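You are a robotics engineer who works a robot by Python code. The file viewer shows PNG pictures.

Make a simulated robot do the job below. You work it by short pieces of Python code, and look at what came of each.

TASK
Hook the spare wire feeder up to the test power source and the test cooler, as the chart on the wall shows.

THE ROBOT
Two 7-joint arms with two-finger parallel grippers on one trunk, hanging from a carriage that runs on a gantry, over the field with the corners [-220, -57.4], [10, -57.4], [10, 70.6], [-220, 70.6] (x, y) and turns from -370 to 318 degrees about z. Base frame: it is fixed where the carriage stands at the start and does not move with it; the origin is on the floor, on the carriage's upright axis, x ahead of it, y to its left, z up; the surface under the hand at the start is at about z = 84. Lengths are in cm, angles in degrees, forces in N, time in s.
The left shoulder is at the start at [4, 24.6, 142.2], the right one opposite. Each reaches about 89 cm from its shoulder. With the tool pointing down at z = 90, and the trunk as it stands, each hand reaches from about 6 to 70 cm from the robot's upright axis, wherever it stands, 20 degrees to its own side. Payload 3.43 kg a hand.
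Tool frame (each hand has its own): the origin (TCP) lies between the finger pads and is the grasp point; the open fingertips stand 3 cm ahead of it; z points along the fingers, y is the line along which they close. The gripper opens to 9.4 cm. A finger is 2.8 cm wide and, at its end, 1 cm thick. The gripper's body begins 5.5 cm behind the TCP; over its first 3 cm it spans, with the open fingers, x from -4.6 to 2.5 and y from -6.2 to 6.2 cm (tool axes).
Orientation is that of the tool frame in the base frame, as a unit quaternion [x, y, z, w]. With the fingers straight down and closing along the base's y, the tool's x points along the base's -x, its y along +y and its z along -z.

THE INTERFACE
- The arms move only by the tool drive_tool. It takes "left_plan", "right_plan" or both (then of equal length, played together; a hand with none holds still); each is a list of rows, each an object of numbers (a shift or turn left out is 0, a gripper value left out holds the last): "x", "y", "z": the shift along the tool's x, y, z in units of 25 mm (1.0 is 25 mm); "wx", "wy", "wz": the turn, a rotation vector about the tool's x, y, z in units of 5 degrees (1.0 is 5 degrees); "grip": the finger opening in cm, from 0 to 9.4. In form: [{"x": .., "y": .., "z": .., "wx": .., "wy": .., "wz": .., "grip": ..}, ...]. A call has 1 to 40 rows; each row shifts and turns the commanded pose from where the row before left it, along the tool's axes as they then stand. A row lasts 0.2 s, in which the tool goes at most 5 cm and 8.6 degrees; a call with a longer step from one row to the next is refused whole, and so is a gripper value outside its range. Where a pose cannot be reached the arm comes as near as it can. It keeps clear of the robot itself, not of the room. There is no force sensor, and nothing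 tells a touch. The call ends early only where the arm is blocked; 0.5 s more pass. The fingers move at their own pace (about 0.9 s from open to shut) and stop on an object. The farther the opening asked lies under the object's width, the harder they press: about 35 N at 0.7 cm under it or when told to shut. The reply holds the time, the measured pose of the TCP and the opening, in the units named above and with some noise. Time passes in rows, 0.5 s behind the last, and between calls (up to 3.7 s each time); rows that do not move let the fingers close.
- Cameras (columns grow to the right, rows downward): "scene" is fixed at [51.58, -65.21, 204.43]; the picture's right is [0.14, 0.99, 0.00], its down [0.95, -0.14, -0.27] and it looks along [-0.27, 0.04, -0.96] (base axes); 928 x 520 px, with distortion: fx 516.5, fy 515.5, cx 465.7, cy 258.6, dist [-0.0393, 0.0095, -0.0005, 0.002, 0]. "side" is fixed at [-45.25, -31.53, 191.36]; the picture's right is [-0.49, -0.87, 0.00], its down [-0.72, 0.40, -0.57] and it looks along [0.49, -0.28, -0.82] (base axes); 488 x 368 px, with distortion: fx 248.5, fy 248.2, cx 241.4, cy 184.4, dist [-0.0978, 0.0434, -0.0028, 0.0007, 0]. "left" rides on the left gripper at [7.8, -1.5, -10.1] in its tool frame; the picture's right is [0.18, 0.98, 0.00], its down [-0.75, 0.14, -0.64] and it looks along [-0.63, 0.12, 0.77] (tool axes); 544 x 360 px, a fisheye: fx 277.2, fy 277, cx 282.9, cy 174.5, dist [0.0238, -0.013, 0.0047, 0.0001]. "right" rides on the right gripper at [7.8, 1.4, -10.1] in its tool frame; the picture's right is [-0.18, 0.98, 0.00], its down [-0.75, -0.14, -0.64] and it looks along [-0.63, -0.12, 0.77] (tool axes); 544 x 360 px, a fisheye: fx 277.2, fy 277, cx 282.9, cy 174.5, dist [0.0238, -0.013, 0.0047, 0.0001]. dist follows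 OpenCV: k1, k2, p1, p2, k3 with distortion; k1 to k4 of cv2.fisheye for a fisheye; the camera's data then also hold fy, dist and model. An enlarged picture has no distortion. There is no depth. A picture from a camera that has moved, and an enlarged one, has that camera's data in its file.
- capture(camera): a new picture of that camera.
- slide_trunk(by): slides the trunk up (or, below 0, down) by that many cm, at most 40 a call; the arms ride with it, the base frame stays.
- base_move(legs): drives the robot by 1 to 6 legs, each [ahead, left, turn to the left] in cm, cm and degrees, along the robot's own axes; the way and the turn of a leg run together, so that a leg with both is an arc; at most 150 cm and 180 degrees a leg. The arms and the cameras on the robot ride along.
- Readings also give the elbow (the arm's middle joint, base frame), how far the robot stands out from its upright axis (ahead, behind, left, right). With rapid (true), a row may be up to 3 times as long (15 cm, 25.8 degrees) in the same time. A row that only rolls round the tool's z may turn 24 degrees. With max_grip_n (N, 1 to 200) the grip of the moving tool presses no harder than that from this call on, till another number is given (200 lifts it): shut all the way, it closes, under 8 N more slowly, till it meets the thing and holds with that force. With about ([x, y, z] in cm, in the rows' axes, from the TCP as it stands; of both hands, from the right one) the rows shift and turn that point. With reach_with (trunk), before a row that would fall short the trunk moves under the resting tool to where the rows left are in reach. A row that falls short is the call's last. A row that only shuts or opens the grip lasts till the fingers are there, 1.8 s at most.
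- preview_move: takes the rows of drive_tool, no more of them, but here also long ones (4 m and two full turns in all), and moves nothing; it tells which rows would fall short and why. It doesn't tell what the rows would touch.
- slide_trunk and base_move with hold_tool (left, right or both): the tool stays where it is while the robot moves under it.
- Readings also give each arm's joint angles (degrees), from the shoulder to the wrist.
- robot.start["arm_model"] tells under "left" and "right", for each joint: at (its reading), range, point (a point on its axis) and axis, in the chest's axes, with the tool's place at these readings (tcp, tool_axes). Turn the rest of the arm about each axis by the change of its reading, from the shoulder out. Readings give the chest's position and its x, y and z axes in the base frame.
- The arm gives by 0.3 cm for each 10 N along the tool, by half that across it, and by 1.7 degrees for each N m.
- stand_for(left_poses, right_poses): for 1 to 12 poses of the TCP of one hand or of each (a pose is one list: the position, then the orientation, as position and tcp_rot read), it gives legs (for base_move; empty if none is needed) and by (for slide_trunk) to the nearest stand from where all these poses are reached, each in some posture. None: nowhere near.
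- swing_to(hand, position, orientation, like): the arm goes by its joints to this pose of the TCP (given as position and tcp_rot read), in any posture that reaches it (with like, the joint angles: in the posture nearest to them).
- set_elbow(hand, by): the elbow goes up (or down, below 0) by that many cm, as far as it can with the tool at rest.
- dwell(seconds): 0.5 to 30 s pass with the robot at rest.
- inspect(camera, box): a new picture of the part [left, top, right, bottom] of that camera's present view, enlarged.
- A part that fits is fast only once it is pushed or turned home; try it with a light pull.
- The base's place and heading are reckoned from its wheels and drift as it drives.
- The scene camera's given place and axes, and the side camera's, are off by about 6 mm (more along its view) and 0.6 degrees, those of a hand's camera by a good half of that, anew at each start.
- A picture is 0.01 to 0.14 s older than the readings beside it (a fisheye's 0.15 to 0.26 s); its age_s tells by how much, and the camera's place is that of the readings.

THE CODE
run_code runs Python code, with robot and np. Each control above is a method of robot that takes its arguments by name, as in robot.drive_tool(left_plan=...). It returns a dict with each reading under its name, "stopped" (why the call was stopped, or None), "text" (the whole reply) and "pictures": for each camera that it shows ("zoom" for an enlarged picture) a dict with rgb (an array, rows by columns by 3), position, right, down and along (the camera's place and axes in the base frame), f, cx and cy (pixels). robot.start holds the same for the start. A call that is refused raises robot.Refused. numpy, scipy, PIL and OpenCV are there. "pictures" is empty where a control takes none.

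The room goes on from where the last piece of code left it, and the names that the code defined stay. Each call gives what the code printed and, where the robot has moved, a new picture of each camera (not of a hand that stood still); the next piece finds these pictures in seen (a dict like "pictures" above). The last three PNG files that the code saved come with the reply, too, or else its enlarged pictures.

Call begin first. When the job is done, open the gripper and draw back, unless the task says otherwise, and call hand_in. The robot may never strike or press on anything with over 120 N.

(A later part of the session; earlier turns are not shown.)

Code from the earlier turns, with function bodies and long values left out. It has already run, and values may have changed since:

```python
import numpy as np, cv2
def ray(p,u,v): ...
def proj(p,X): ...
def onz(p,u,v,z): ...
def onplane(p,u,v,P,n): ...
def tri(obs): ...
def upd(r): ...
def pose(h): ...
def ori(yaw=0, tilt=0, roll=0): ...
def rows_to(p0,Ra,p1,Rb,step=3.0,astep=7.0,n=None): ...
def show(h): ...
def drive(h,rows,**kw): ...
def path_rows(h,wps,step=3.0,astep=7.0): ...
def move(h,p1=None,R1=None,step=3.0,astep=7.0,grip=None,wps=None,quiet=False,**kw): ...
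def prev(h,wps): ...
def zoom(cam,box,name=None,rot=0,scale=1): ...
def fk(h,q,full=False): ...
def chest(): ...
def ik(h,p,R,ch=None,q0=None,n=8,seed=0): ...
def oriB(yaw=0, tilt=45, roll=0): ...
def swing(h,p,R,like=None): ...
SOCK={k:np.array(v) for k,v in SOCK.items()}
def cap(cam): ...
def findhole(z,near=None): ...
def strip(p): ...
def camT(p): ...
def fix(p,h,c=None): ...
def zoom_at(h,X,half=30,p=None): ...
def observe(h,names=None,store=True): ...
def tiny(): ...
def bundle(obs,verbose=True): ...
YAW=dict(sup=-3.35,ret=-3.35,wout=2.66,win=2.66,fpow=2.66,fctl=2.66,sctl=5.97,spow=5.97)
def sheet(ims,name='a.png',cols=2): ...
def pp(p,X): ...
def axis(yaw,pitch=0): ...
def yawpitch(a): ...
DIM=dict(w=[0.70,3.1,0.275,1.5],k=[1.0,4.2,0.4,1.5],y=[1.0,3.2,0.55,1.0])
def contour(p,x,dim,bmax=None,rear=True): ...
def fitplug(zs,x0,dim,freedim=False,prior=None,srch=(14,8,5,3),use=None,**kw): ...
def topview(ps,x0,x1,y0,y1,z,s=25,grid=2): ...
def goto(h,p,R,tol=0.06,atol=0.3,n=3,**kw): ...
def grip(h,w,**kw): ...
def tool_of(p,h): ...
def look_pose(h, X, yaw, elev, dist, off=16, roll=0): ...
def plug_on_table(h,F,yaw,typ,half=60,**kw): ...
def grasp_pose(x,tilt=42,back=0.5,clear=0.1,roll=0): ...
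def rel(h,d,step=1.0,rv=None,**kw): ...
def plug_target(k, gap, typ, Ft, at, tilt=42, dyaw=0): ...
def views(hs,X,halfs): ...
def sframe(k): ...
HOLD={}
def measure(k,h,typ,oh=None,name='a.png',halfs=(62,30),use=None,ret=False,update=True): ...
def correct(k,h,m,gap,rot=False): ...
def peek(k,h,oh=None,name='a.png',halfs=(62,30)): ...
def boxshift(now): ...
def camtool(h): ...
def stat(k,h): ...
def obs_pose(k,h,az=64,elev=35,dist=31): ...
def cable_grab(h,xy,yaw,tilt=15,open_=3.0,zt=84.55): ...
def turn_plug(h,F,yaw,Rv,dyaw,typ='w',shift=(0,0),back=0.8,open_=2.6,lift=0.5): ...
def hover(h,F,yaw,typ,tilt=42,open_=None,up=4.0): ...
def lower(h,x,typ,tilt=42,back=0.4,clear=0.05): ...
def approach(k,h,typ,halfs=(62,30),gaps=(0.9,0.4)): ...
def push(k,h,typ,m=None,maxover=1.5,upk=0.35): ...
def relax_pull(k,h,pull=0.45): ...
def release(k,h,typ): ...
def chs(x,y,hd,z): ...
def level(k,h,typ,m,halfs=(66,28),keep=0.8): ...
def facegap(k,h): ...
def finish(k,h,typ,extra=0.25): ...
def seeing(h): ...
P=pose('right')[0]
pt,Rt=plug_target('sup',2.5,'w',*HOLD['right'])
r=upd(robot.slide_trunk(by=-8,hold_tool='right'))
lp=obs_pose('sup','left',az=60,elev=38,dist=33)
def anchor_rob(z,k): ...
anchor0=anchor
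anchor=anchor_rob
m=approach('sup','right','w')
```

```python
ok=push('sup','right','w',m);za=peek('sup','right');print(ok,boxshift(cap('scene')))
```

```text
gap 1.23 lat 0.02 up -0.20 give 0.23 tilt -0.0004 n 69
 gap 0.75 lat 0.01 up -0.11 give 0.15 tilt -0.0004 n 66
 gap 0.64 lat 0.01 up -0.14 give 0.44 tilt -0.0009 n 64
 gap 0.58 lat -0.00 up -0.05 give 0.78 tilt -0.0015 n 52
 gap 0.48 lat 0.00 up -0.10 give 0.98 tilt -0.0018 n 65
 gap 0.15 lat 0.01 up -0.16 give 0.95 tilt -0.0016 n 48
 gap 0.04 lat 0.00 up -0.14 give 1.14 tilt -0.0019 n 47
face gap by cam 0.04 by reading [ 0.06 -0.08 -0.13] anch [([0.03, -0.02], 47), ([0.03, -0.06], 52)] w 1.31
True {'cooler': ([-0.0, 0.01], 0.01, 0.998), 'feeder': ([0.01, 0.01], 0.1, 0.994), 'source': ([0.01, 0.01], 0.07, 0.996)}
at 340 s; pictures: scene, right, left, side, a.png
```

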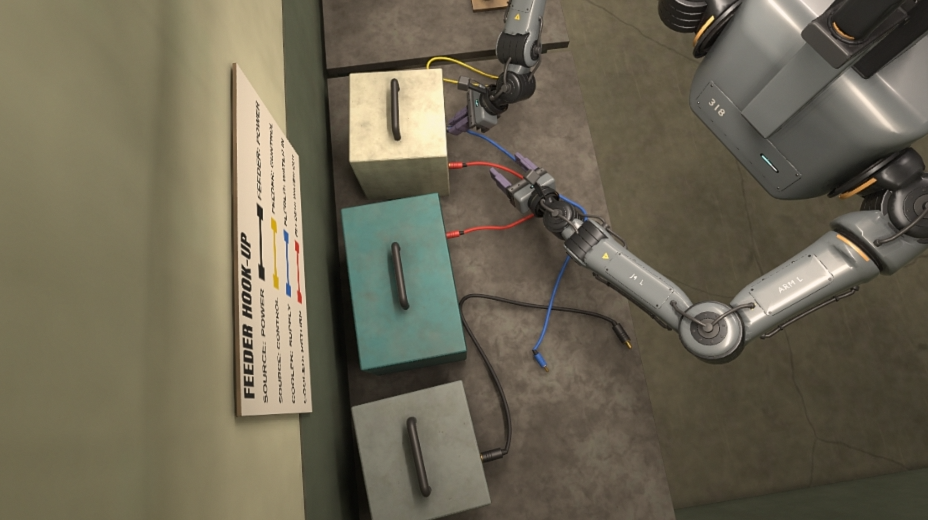

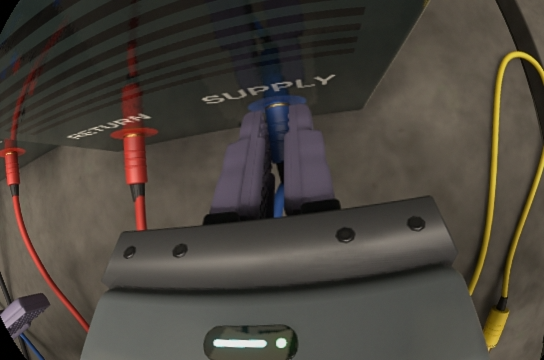

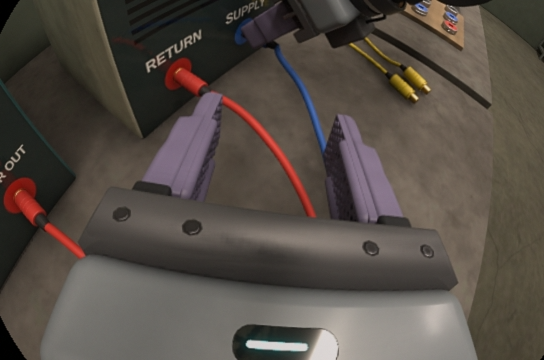

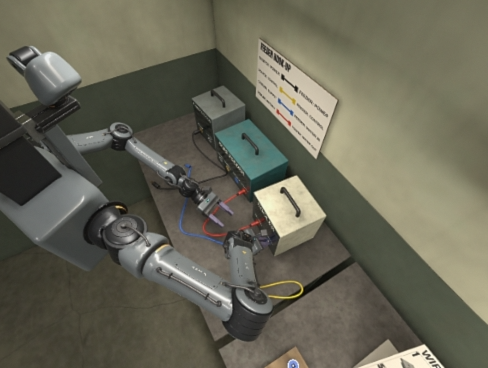

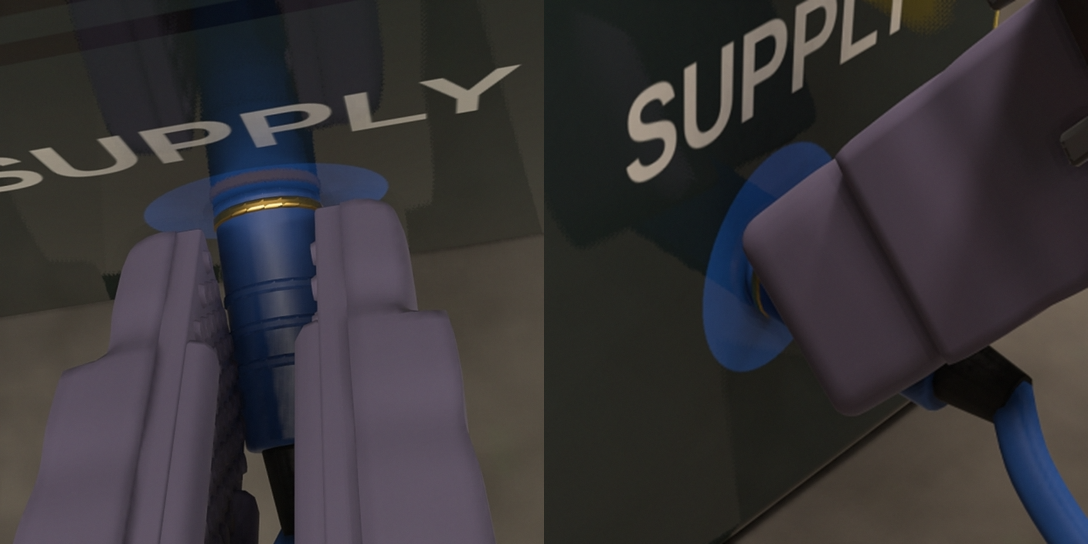

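```python
ok,zs=finish('sup','right','w',extra=0.15)
zs2=views(['right','left'],SOCK['sup']-axis(YAW['sup'])*1.5,[50,28]);sheet(zs+zs2)
if ok:
    move('left',wps=[([15,-44,104],None),([60,-40,108],oriB(-40,55))],quiet=True)
    move('right',wps=[([-12,-52,101],None),([15,-48,102],oriB(50,42))],quiet=True)
    s1=zoom('scene',[440,240,660,400])
    sheet(topview([s1],22,56,-64,-22,84.9,22),'b.png')
```

```text
home [ 0.04 -0.   -0.15 45.  ] -0.0023
 relaxed [ 0.03  0.01 -0.13 47.  ] 0.0
 pulled [ 0.    0.01 -0.26 42.  ] 0.0007999999999999999
face gap by cam 0.0 by reading [ 0.03 -0.02 -0.16] anch [([0.15, -0.03], 44), ([0.1, -0.02], 53)] w 1.31
moved on pull -0.036264376880915467
right width 3.53 None
left [ 60.19 -39.36 108.03] x [-0.36 -0.45  0.82] z [-0.53 -0.63 -0.57] w 5.97 j [94.3, 67.4, -113.0, 95.1, -23.4, 31.8, -115.4] elb [66.75, 4.99, 133.4] chest 133.46
  err [0.19 0.64 0.03] [0.31 0.25 0.21]
at 356 s; pictures: scene, right, left, side, a.png, b.png
```

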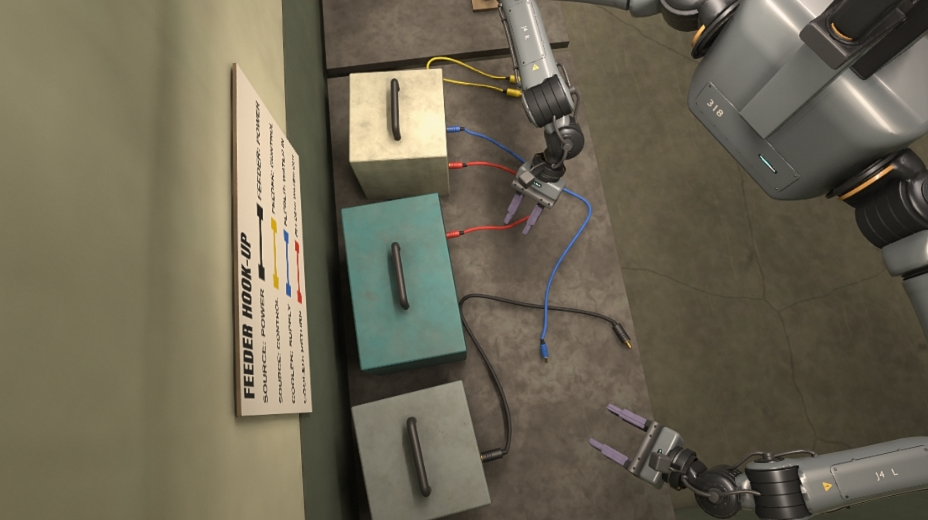

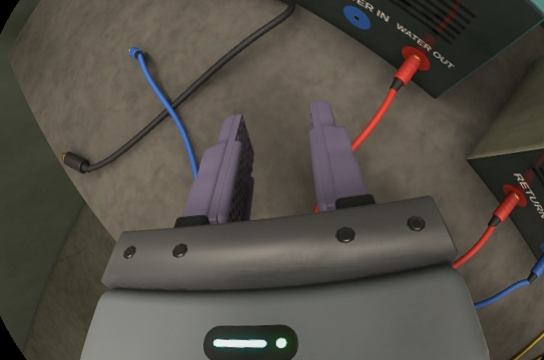

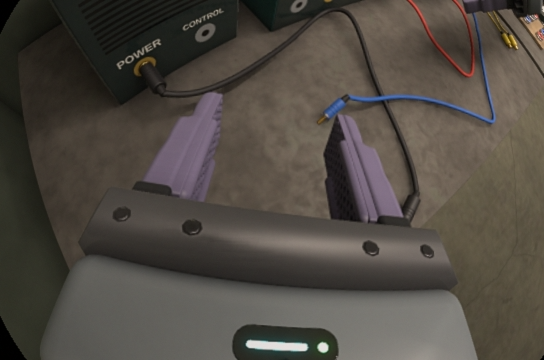

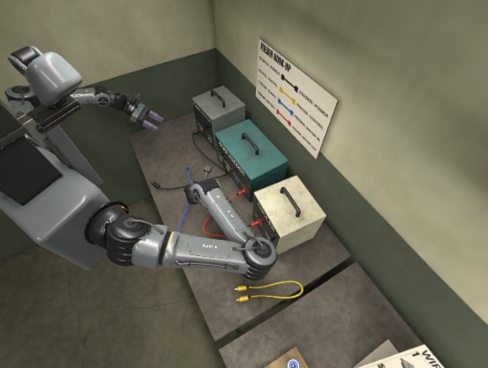

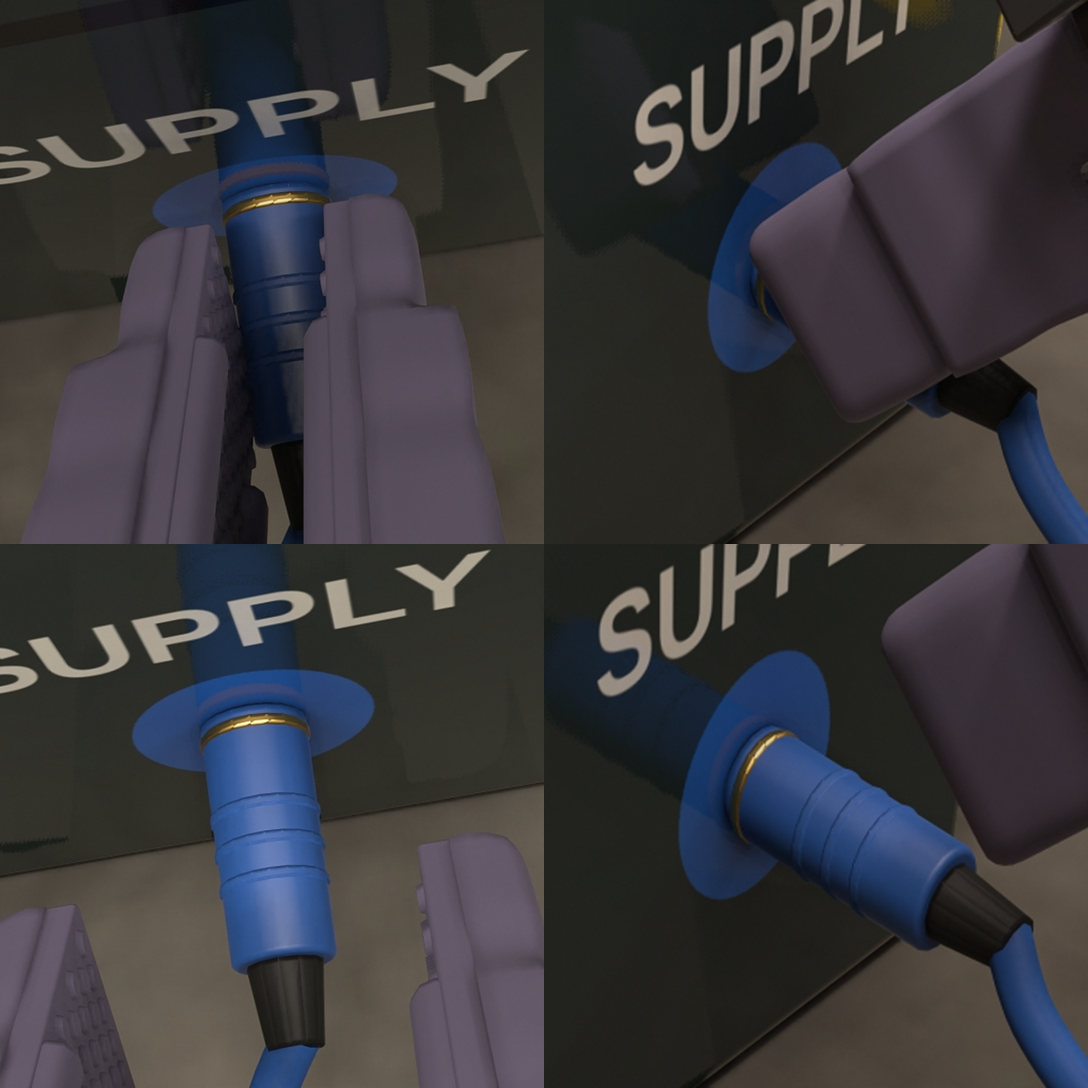

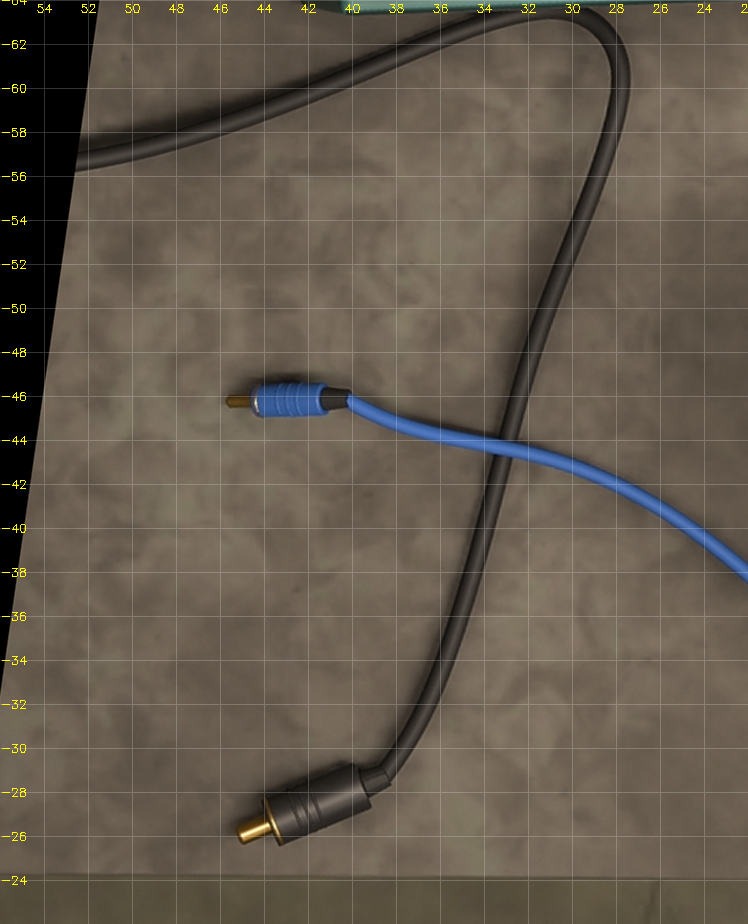

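```python
move('right',[38,-45.5,95],oriB(92,36),quiet=True,grip=3.4)
lp2=look_pose('left',[43,-45.5,85.5],-20,38,27);print(lp2[0])
robot.dwell(seconds=.5)
zs=views(['right','left'],[43,-45.5,85.3],[55,30]);sheet(zs)
```

```text
[ 46.94 -31.47  91.34]
at 359 s; pictures: scene, right, side, a.png
```

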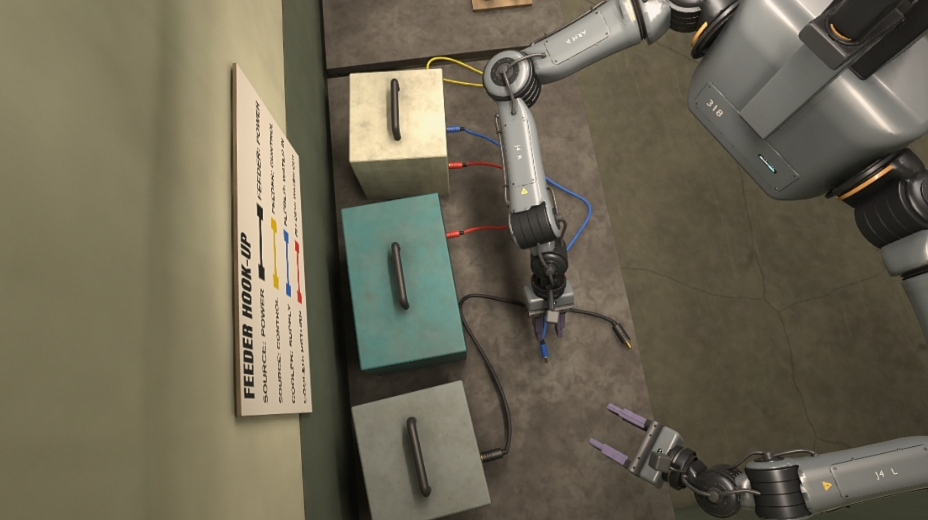

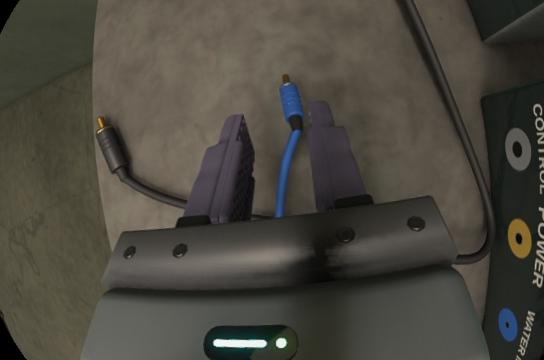

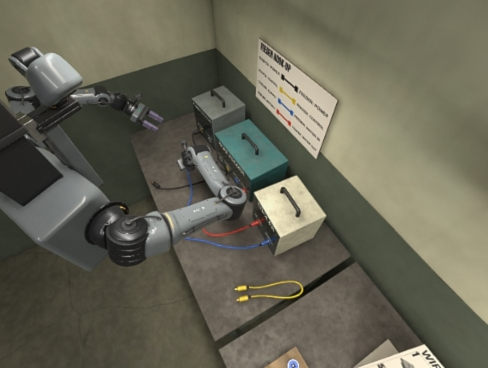

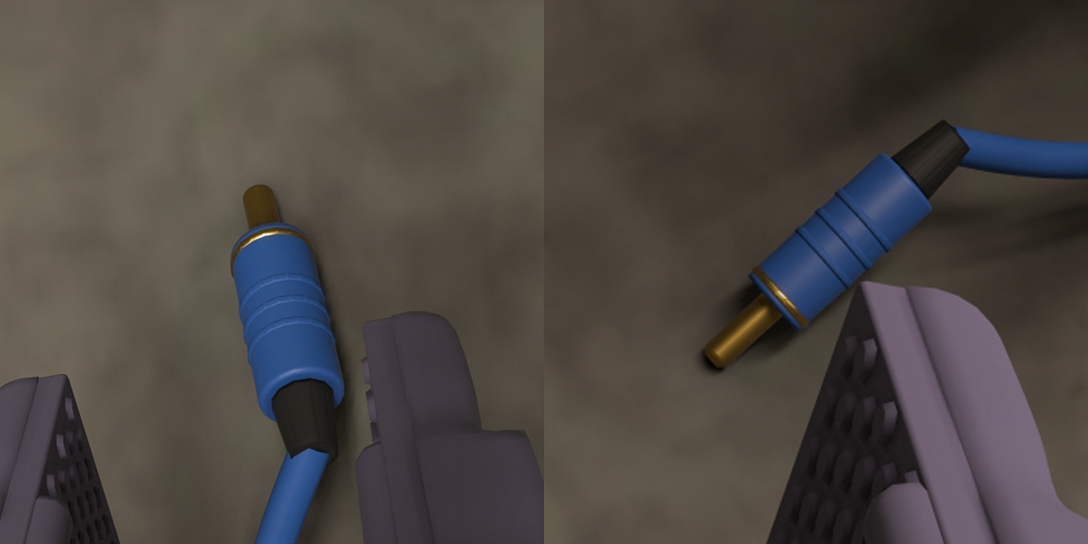

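```python
T,e1=tri([(zs[0],258,196),(zs[1],712-544,362)]);B,e2=tri([(zs[0],315,452),(zs[1],958-544,135)]);a=(T-B)/np.linalg.norm(T-B)
print(T,e1,B,e2,yawpitch(a),np.linalg.norm(T-B))
xf,e,ov=fitplug(zs,np.r_[T-a*1.6,yawpitch(a)],DIM['w'],srch=(14,8,5,3));print(xf,e);sheet(ov)
FtW=np.array([0.84,0,4.15]);atW=oriB(0,42).inv().apply(axis(0));print(FtW@atW)
def grasp3(x,Ft,tilt=42):
    R=oriB(x[3],tilt+x[4]);return np.array(x[:3])-R.apply(Ft),R
p,R=grasp3(xf,FtW);print(p,'lowest corner',(p+R.apply([-1.4,0,3]))[2],(p+R.apply([1.4,0,3]))[2])
```

```text
[ 45.05 -45.37  84.16] [0.05 0.05] [ 39.89 -46.08  87.54] [0.03 0.03] (np.float64(97.80530119083943), np.float64(-32.92686308980403)) 6.208273201129817
[ 43.7  -45.59  85.32  96.84 -35.46   0.75   3.3    0.28   1.6 ] 1.1506655025875214
3.401133669790273
[ 42.41 -45.74  89.34] lowest corner 86.20239446071155 86.52145463829274
at 359 s; pictures: a.png
```

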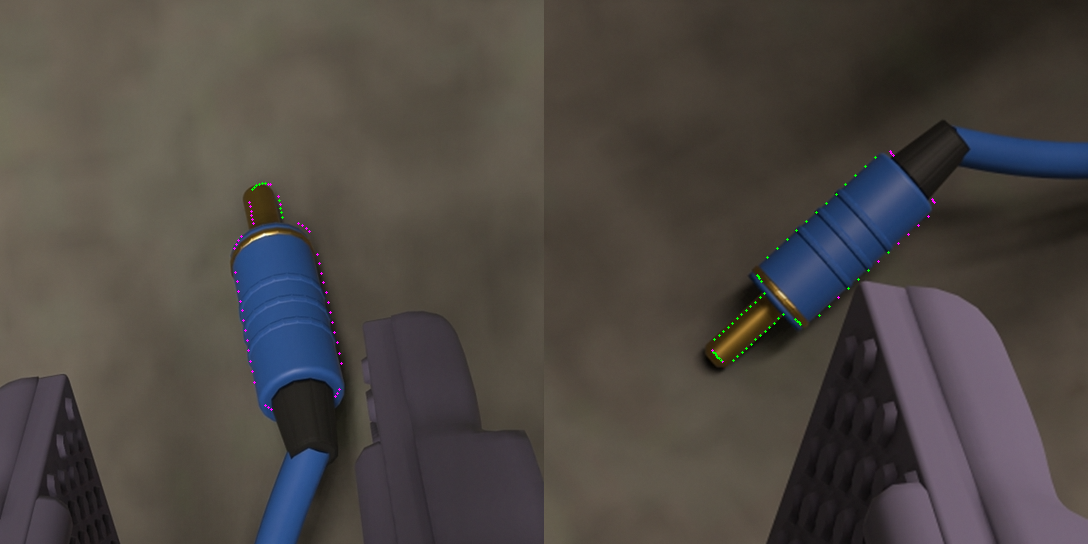

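```python
xf=np.array([43.75,-45.57,85.2,97,-34]);Ft2=np.array([1.2,0,3.85])
p,R=grasp3(xf,Ft2);print(p)
move('right',p+[0,0,4],R,quiet=True);goto('right',p+[0,0,1.2],R,n=1);robot.dwell(seconds=.5)
zs=views(['right','left'],[43,-45.5,85.8],[70,30])
xf2,e,ov=fitplug(zs,xf,DIM['w'],srch=(14,8,5,3),use=[[0,1,2,3,4],[1,2,3]]);print(xf2,e);sheet(ov)
P,Q=tool_of(zs[0],'right');print(Q.inv().apply(xf2[:3]-P),Q.inv().apply(axis(*xf2[3:5])),atW)
```

```text
[ 42.04 -45.78  88.85]
right at [ 42.01 -45.69  90.08] err [-0.03  0.09  0.03] [-0.37  0.17 -0.24] w 3.4 j [73.2, -8.8, -94.2, 47.0, -69.7, -9.4, -105.4]
[ 43.84 -45.49  85.59  96.68 -21.92   0.75   3.3    0.28   1.6 ] 0.6860338133743615
[1.14 0.01 4.6 ] [ 0.87 -0.    0.49] [0.74 0.   0.67]
at 362 s; pictures: scene, right, side, a.png
```

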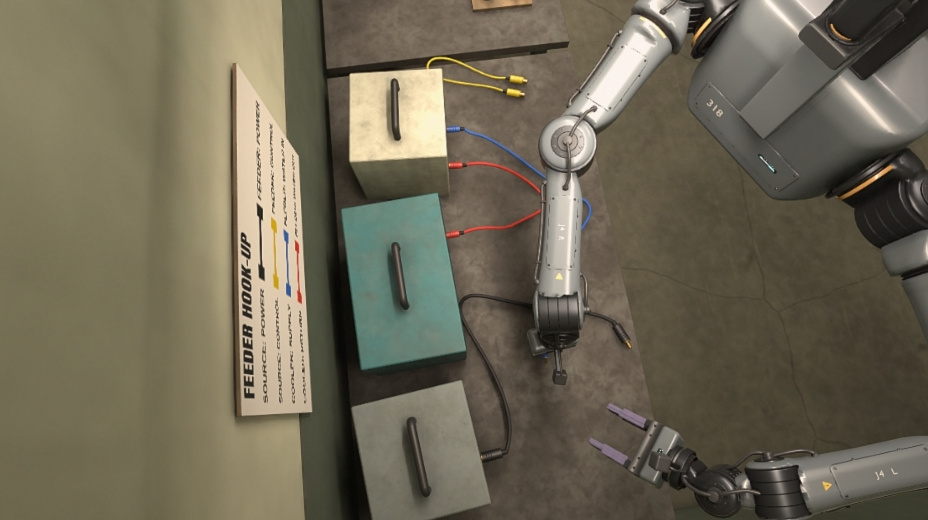

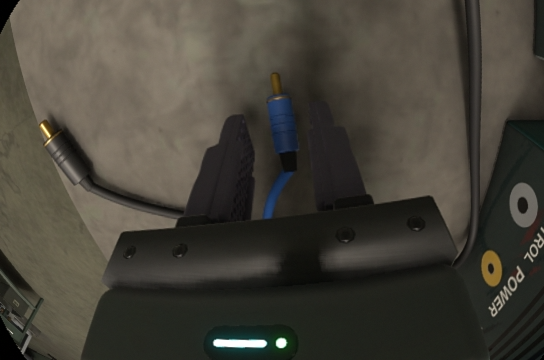

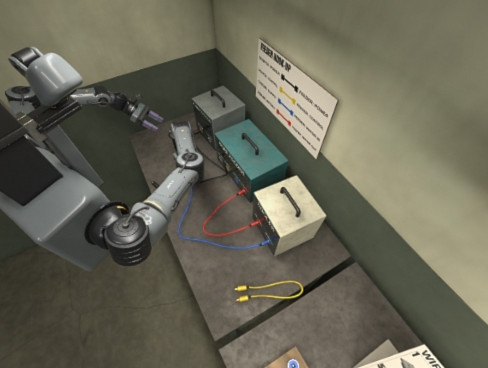

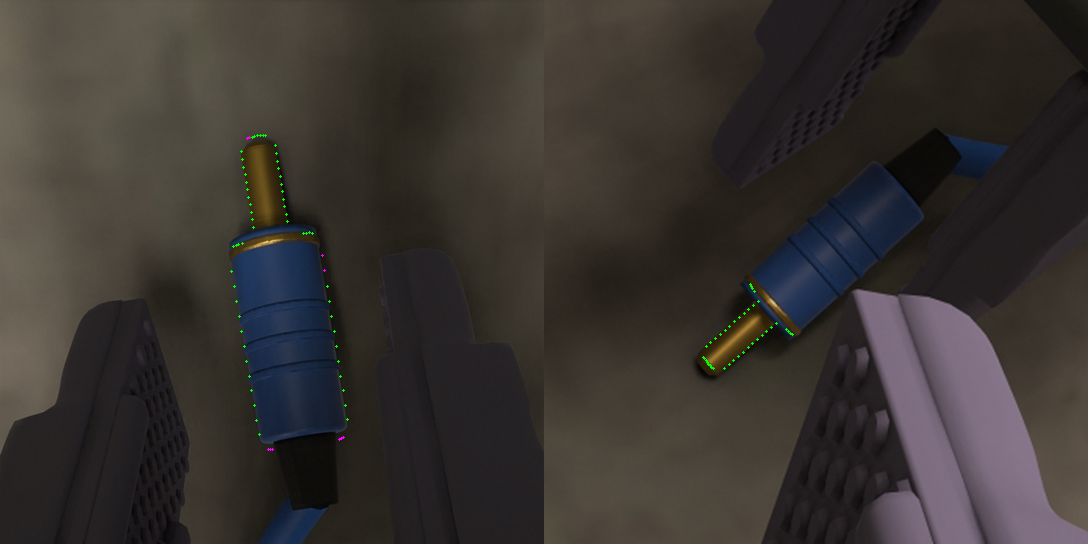

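```python
T,e1=tri([(zs[0],258,142),(zs[1],704-544,370)]);B,e2=tri([(zs[0],316,503),(zs[1],950-544,143)]);a=(T-B)/np.linalg.norm(T-B)
print(T,e1,B,e2,yawpitch(a),np.linalg.norm(T-B))
rel('right',[0,0,-1.22],0.5);grip('right',0)
HOLD['right']=(Ft2,atW)
P=pose('right')[0];pt,Rt=plug_target('win',2.5,'w',*HOLD['right']);print(pt)
move('right',wps=[(P+[0,0,3],None),([34,-51,97],oriB(60,35)),([23,-54,95],oriB(15,42)),(pt,Rt)],step=1.2,astep=5)
lp=obs_pose('win','left',az=64,elev=35,dist=31);print(lp[0])
move('left',wps=[([48,-48,102],oriB(-55,65)),lp],quiet=True)
robot.dwell(seconds=.5)
sheet(views(['right','left'],SOCK['win']-axis(YAW['win'])*3,[75,36]))
```

```text
[ 45.17 -45.34  84.41] [0.04 0.04] [ 40.24 -45.99  87.96] [0.03 0.03] (np.float64(97.60414698468327), np.float64(-35.472220918651104)) 6.103131978729665
right width 1.32 None
[ 20.13 -56.93  91.06]
right [ 20.   -56.89  91.05] x [ 0.03 -0.74  0.67] z [ 0.03 -0.67 -0.74] w 1.29 j [45.1, 27.6, -66.6, 95.1, -72.5, -79.9, -23.4] elb [-12.12, -44.08, 111.87] chest 133.02
  err [-0.13  0.04 -0.01] [-0.02 -0.26  0.04]
[ 35.67 -51.36  94.37]
left [ 35.31 -51.11  94.35] x [-0.28 -0.15  0.95] z [-0.83 -0.45 -0.32] w 5.97 j [68.1, 29.7, -108.6, 71.2, 0.7, 39.4, -119.5] elb [58.37, -13.75, 120.51] chest 133.07
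  err [-0.36  0.25 -0.02] [-0.45  0.24 -0.08]
at 373 s; pictures: scene, right, left, side, a.png
```

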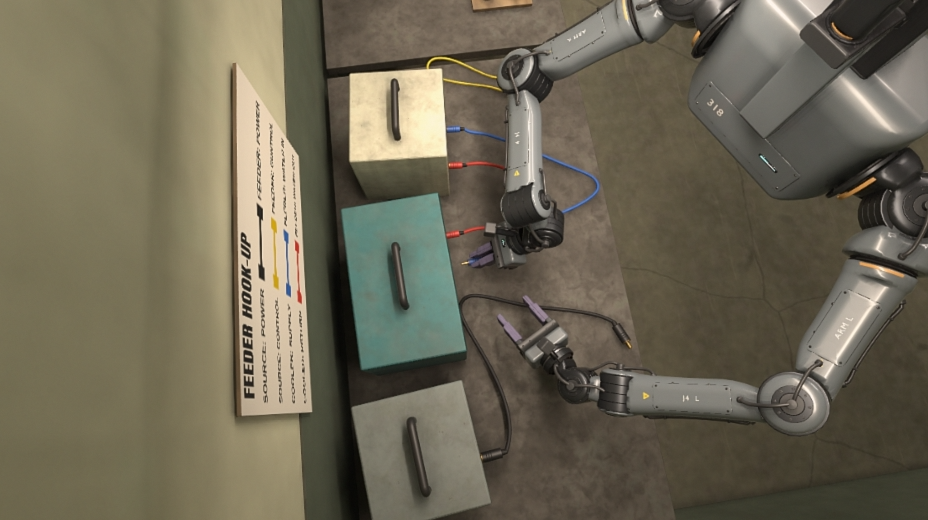

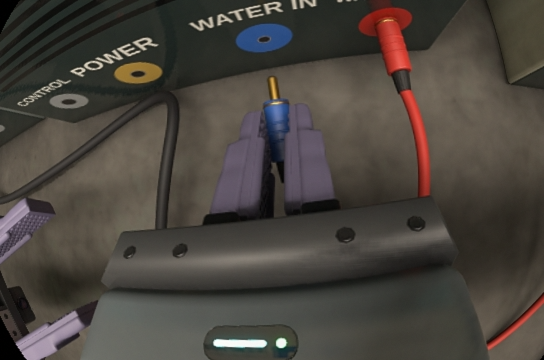

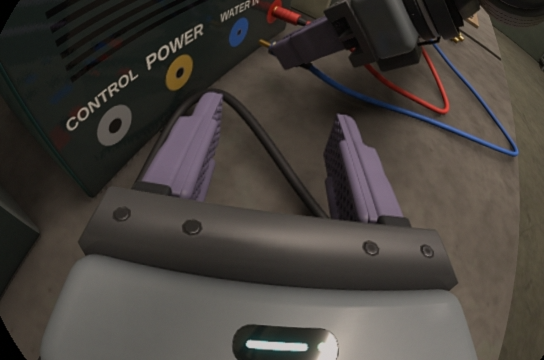

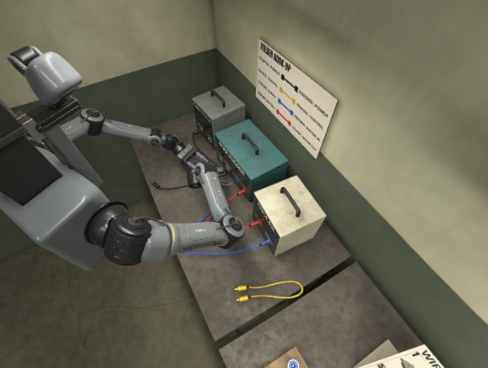

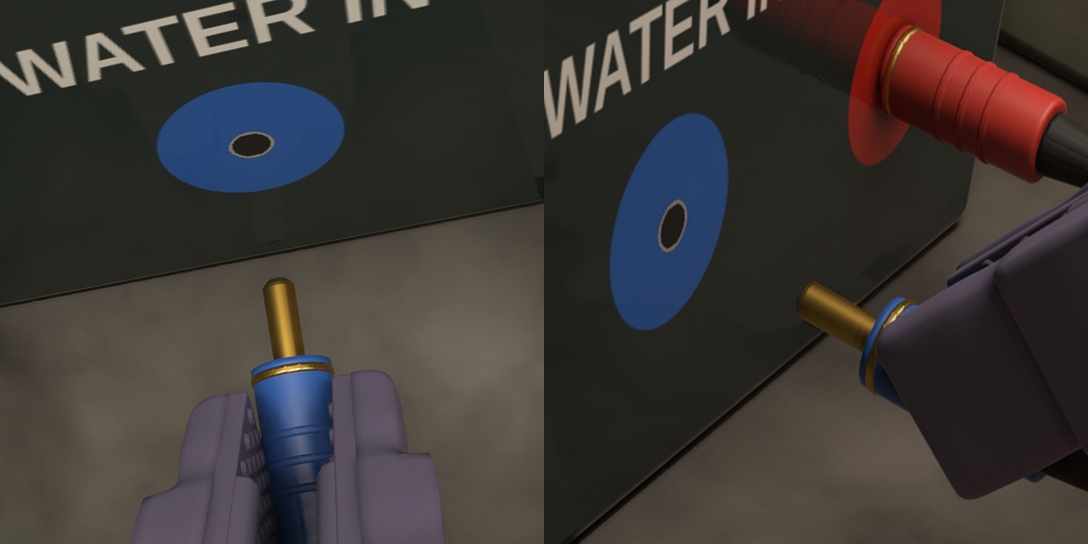

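```python
def remeasure(k,h,typ,halfs=(75,36),use=None):
    oh='left' if h=='right' else 'right';n,t,u=sframe(k)
    zs=[anchor(z,k)[0] for z in views([h,oh],SOCK[k]-n*3,halfs)]
    P,R=tool_of(zs[0],h);Ft,at=HOLD[h];x0=np.r_[P+R.apply(Ft),yawpitch(R.apply(at))]
    x,e,ov=fitplug(zs,x0,DIM[typ],use=use or [[0,1,2,3],[1,2,3]],srch=(20,14,8,5,3),rear=False,prior=lambda v:[(v[3]-x0[3])/3,(v[4]-x0[4])/4])
    print(x0,x[:5],e);HOLD[h]=(R.inv().apply(x[:3]-P),R.inv().apply(axis(x[3],x[4])));print(HOLD[h]);return ov
ov=remeasure('win','right','w');sheet(ov,'b.png')
m=approach('win','right','w')
```

```text
[ 20.   -60.33  88.9    2.76  -0.05] [ 20.13 -60.29  88.77   4.09   3.96] 0.4546694025795034
(array([ 1.09, -0.13,  3.93]), array([ 0.79, -0.02,  0.62]))
{'lat': -0.116, 'up': -0.125, 'gap': 2.611, 'dyaw': 1.532, 'dpitch': 3.729} res 0.47 anch [([-0.1, -0.02], 73), ([-0.13, 0.05], 73)] hold [ 1.09 -0.13  3.92]
{'lat': 0.02, 'up': 0.018, 'gap': 0.957, 'dyaw': 1.493, 'dpitch': 4.243} res 0.58 anch [([-0.13, -0.03], 73), ([-0.12, 0.04], 70)] hold [ 1.09 -0.13  3.95]
{'lat': 0.024, 'up': -0.043, 'gap': 0.407, 'dyaw': 1.176, 'dpitch': 5.881} res 0.56 anch [([-0.03, -0.07], 69), ([-0.12, 0.04], 69)] hold [ 1.11 -0.12  3.95]
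at 376 s; pictures: scene, right, side, b.png, a.png
```

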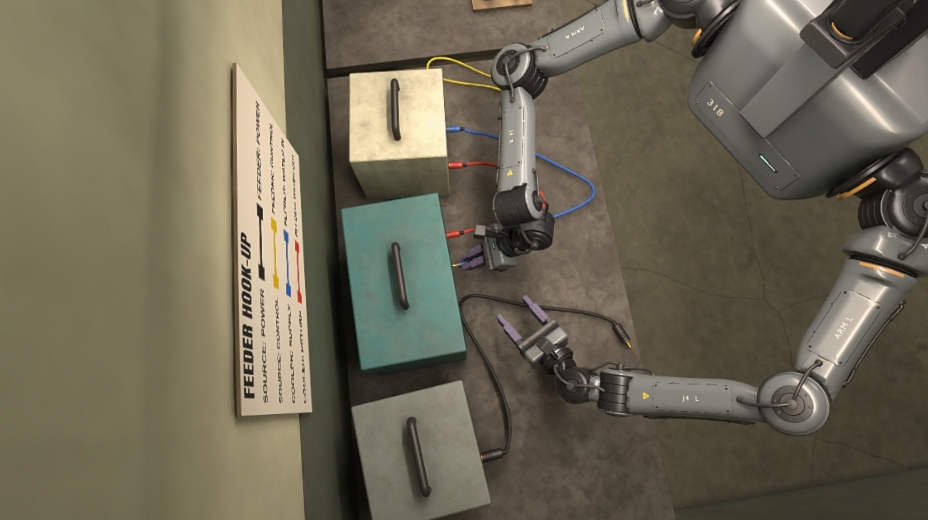

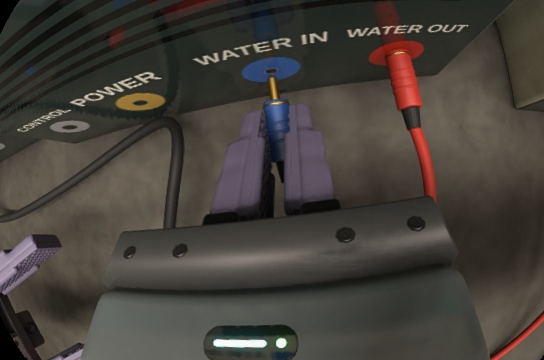

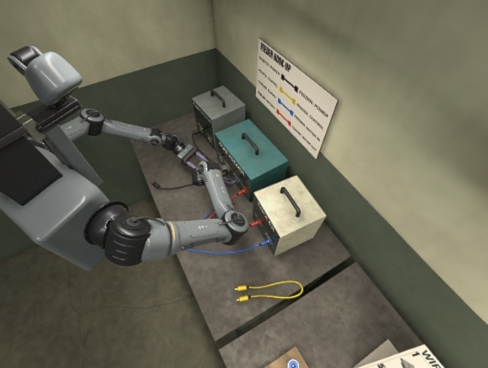

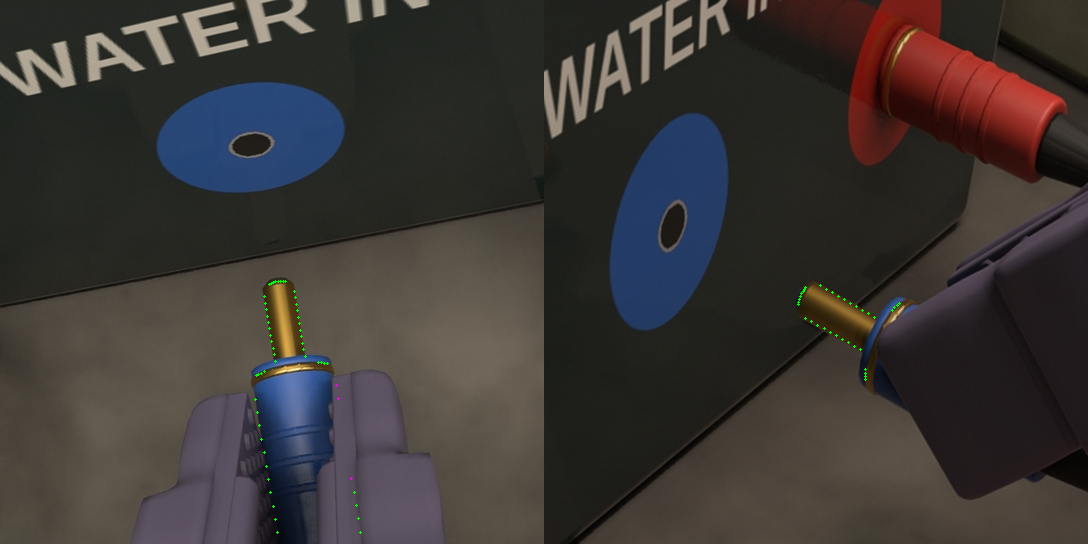

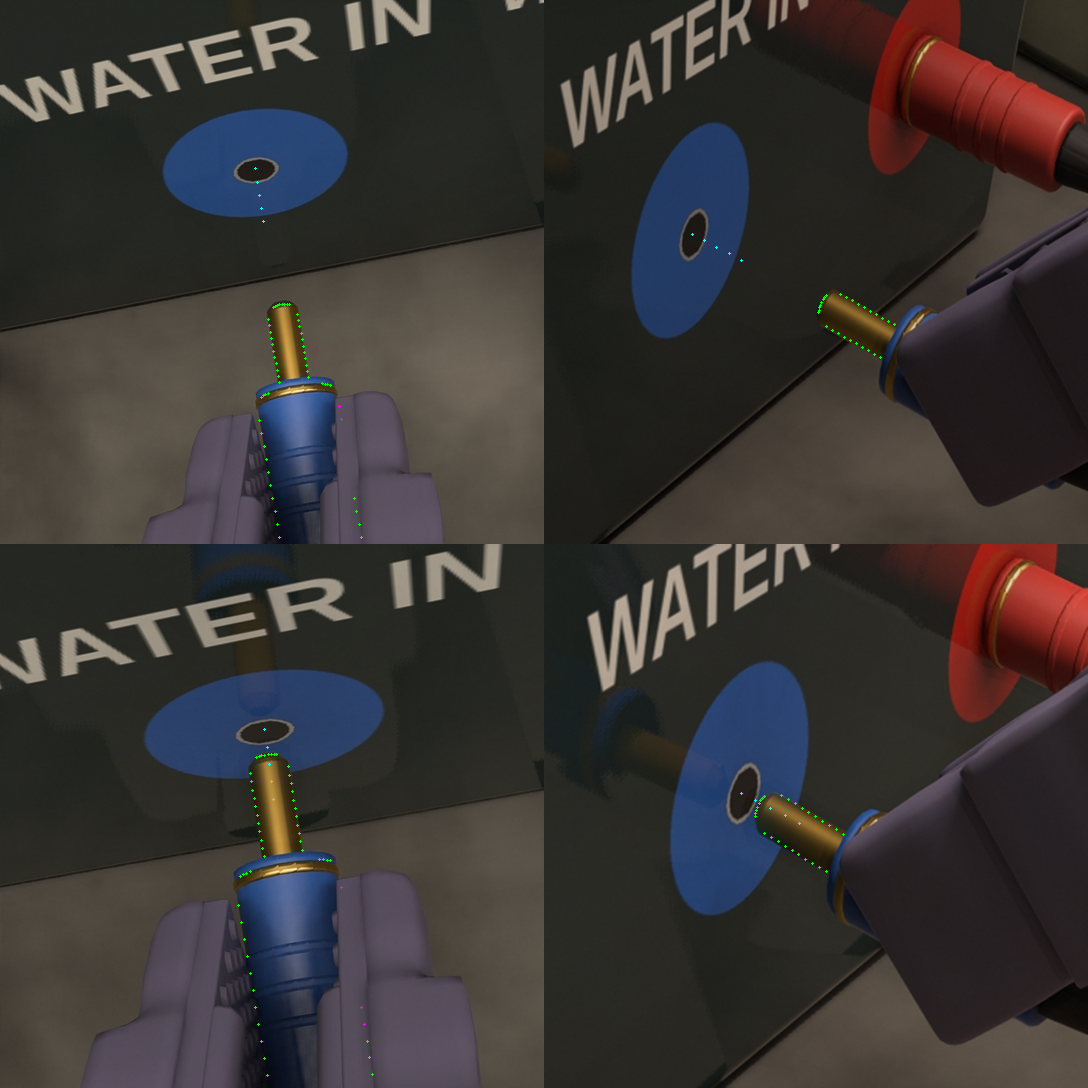

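```python
m['dpitch']=4.4
m=level('win','right','w',m,halfs=(62,30))
if np.hypot(m['lat'],m['up'])<0.09:
    ok=push('win','right','w',m);za=peek('win','right',name=None);print(ok,boxshift(cap('scene')));sheet(m['ov']+za)
```

```text
{'lat': -0.008, 'up': -0.061, 'gap': 0.563, 'dyaw': 0.046, 'dpitch': 1.767} res 0.67 anch [([0.0, -0.17], 70), ([-0.13, 0.03], 69)] hold [ 1.1  -0.13  3.97]
{'lat': -0.073, 'up': 0.035, 'gap': 0.348, 'dyaw': -0.053, 'dpitch': 2.369} res 0.67 anch [([-0.08, -0.11], 69), ([-0.13, 0.03], 69)] hold [ 1.09 -0.13  4.04]
{'lat': 0.074, 'up': -0.055, 'gap': 0.46, 'dyaw': 0.149, 'dpitch': 2.226} res 0.9 anch [([0.02, -0.06], 69), ([-0.12, 0.04], 69)] hold [ 1.09 -0.13  4.03]
{'lat': 0.05, 'up': 0.028, 'gap': 0.373, 'dyaw': 0.119, 'dpitch': 2.324} res 0.87 anch [([-0.1, -0.02], 69), ([-0.12, 0.04], 69)] hold [ 1.07 -0.13  4.08]
 gap 1.25 lat -0.01 up 0.03 give 0.25 tilt -0.0008 n 68
 gap 0.84 lat 0.00 up -0.11 give 0.24 tilt -0.0008 n 69
 gap 0.68 lat 0.00 up -0.05 give 0.48 tilt -0.0011 n 67
 gap 0.62 lat -0.01 up 0.08 give 0.82 tilt -0.0017 n 64
 gap 0.36 lat 0.02 up -0.14 give 0.96 tilt -0.0016 n 57
 gap 0.06 lat 0.00 up -0.06 give 0.96 tilt -0.0022 n 53
face gap by cam 0.06 by reading [-0.08  0.11 -0.11] anch [([-0.05, -0.09], 53), ([-0.06, 0.03], 52)] w 1.31
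True {'cooler': ([-0.0, 0.01], -0.0, 0.998), 'feeder': ([0.0, 0.01], 0.09, 0.994), 'source': ([0.01, 0.01], 0.07, 0.997)}
at 386 s; pictures: scene, right, left, side, a.png
```

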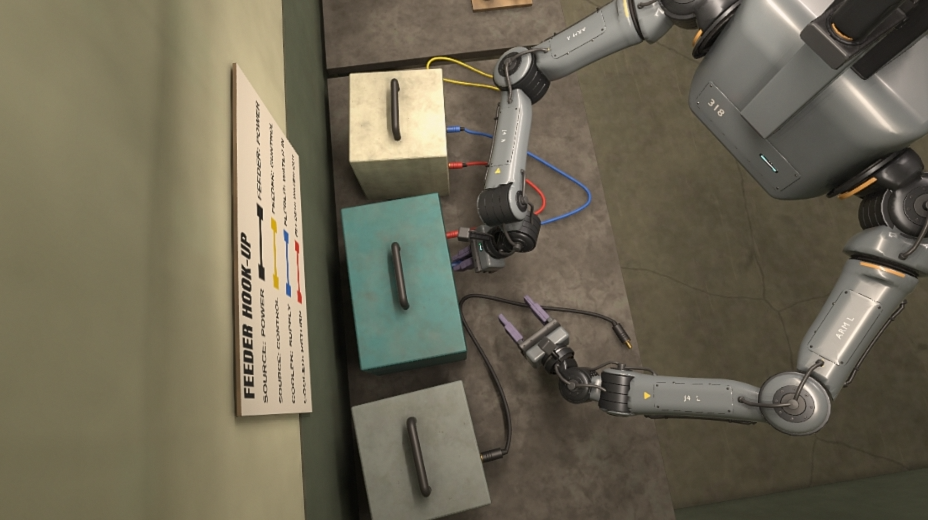

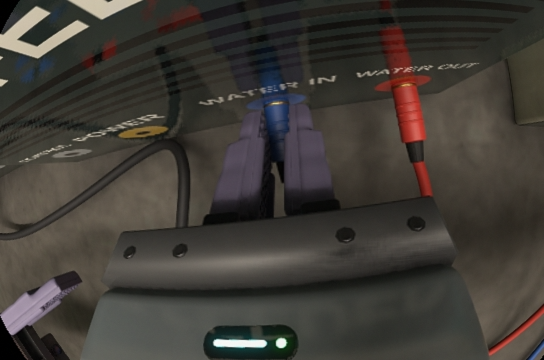

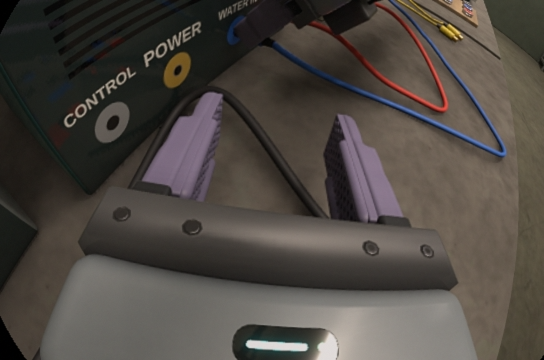

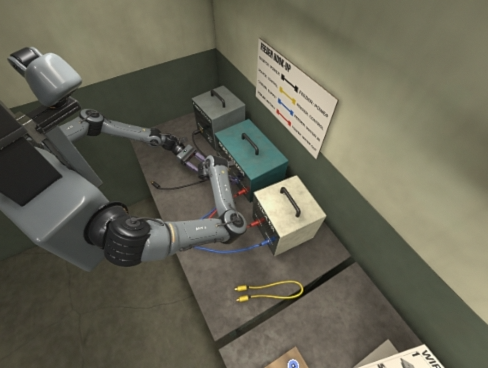

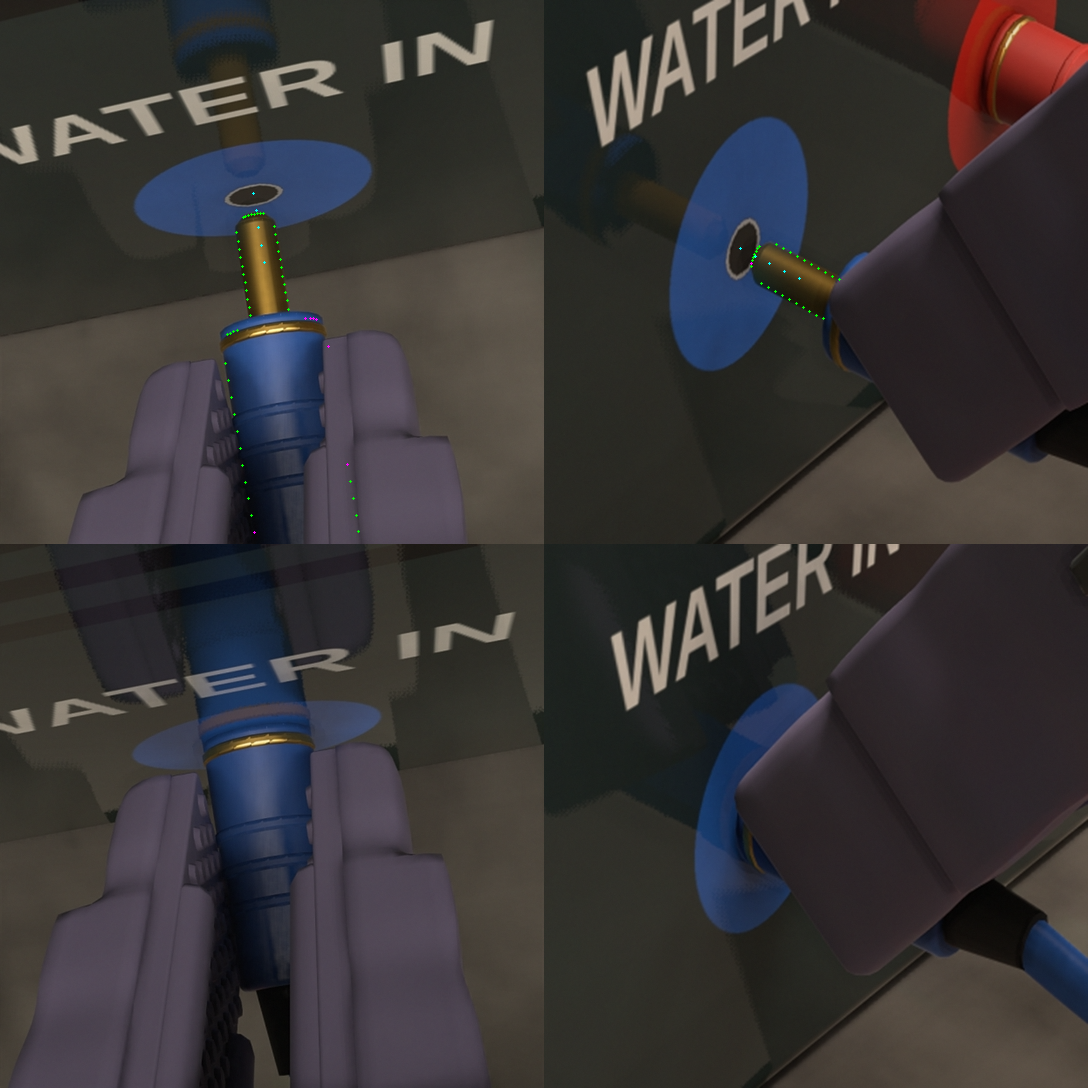

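```python
ok,zs=finish('win','right','w',extra=0.2)
zs2=views(['right','left'],SOCK['win']-axis(YAW['win'])*1.5,[50,28]);sheet(zs+zs2)
if ok:
    move('left',wps=[([42,-49,102],None),([64,-44,106],oriB(-40,55))],quiet=True)
    move('right',wps=[([21,-54,100],None),([32,-36,100],oriB(80,42))],quiet=True)
    x1,ov1=hover('right',(43.2,-26.6),115,'k');show('right');sheet([ov1],'b.png')
```

```text
home [ 0.07 -0.    0.03 53.  ] -0.0028
 relaxed [ 0.03  0.02 -0.16 51.  ] -0.0003
 pulled [ 0.04  0.02 -0.12 54.  ] 0.0012
face gap by cam 0.04 by reading [-0.06  0.04  0.11] anch [([-0.1, -0.1], 54), ([-0.11, 0.07], 54)] w 1.31
moved on pull -0.03847223041419166
right width 3.51 None
left [ 64.02 -43.94 106.41] x [-0.37 -0.44  0.82] z [-0.52 -0.62 -0.58] w 5.97 j [93.7, 57.6, -116.3, 79.4, -19.1, 39.4, -114.3] elb [66.46, -0.64, 133.03] chest 133.05
  err [0.02 0.06 0.41] [ 0.38 -0.16  0.01]
plug [ 42.9  -26.37  85.2  113.06   0.17] res 0.63
right [ 40.08 -27.93  91.5 ] x [0.67 0.31 0.67] z [ 0.61  0.28 -0.74] w 4.03 j [29.4, 8.5, -55.6, 93.5, -60.2, -35.4, -140.5] elb [-4.5, -35.07, 104.27] chest 133.03
at 401 s; pictures: scene, right, left, side, a.png, b.png
```

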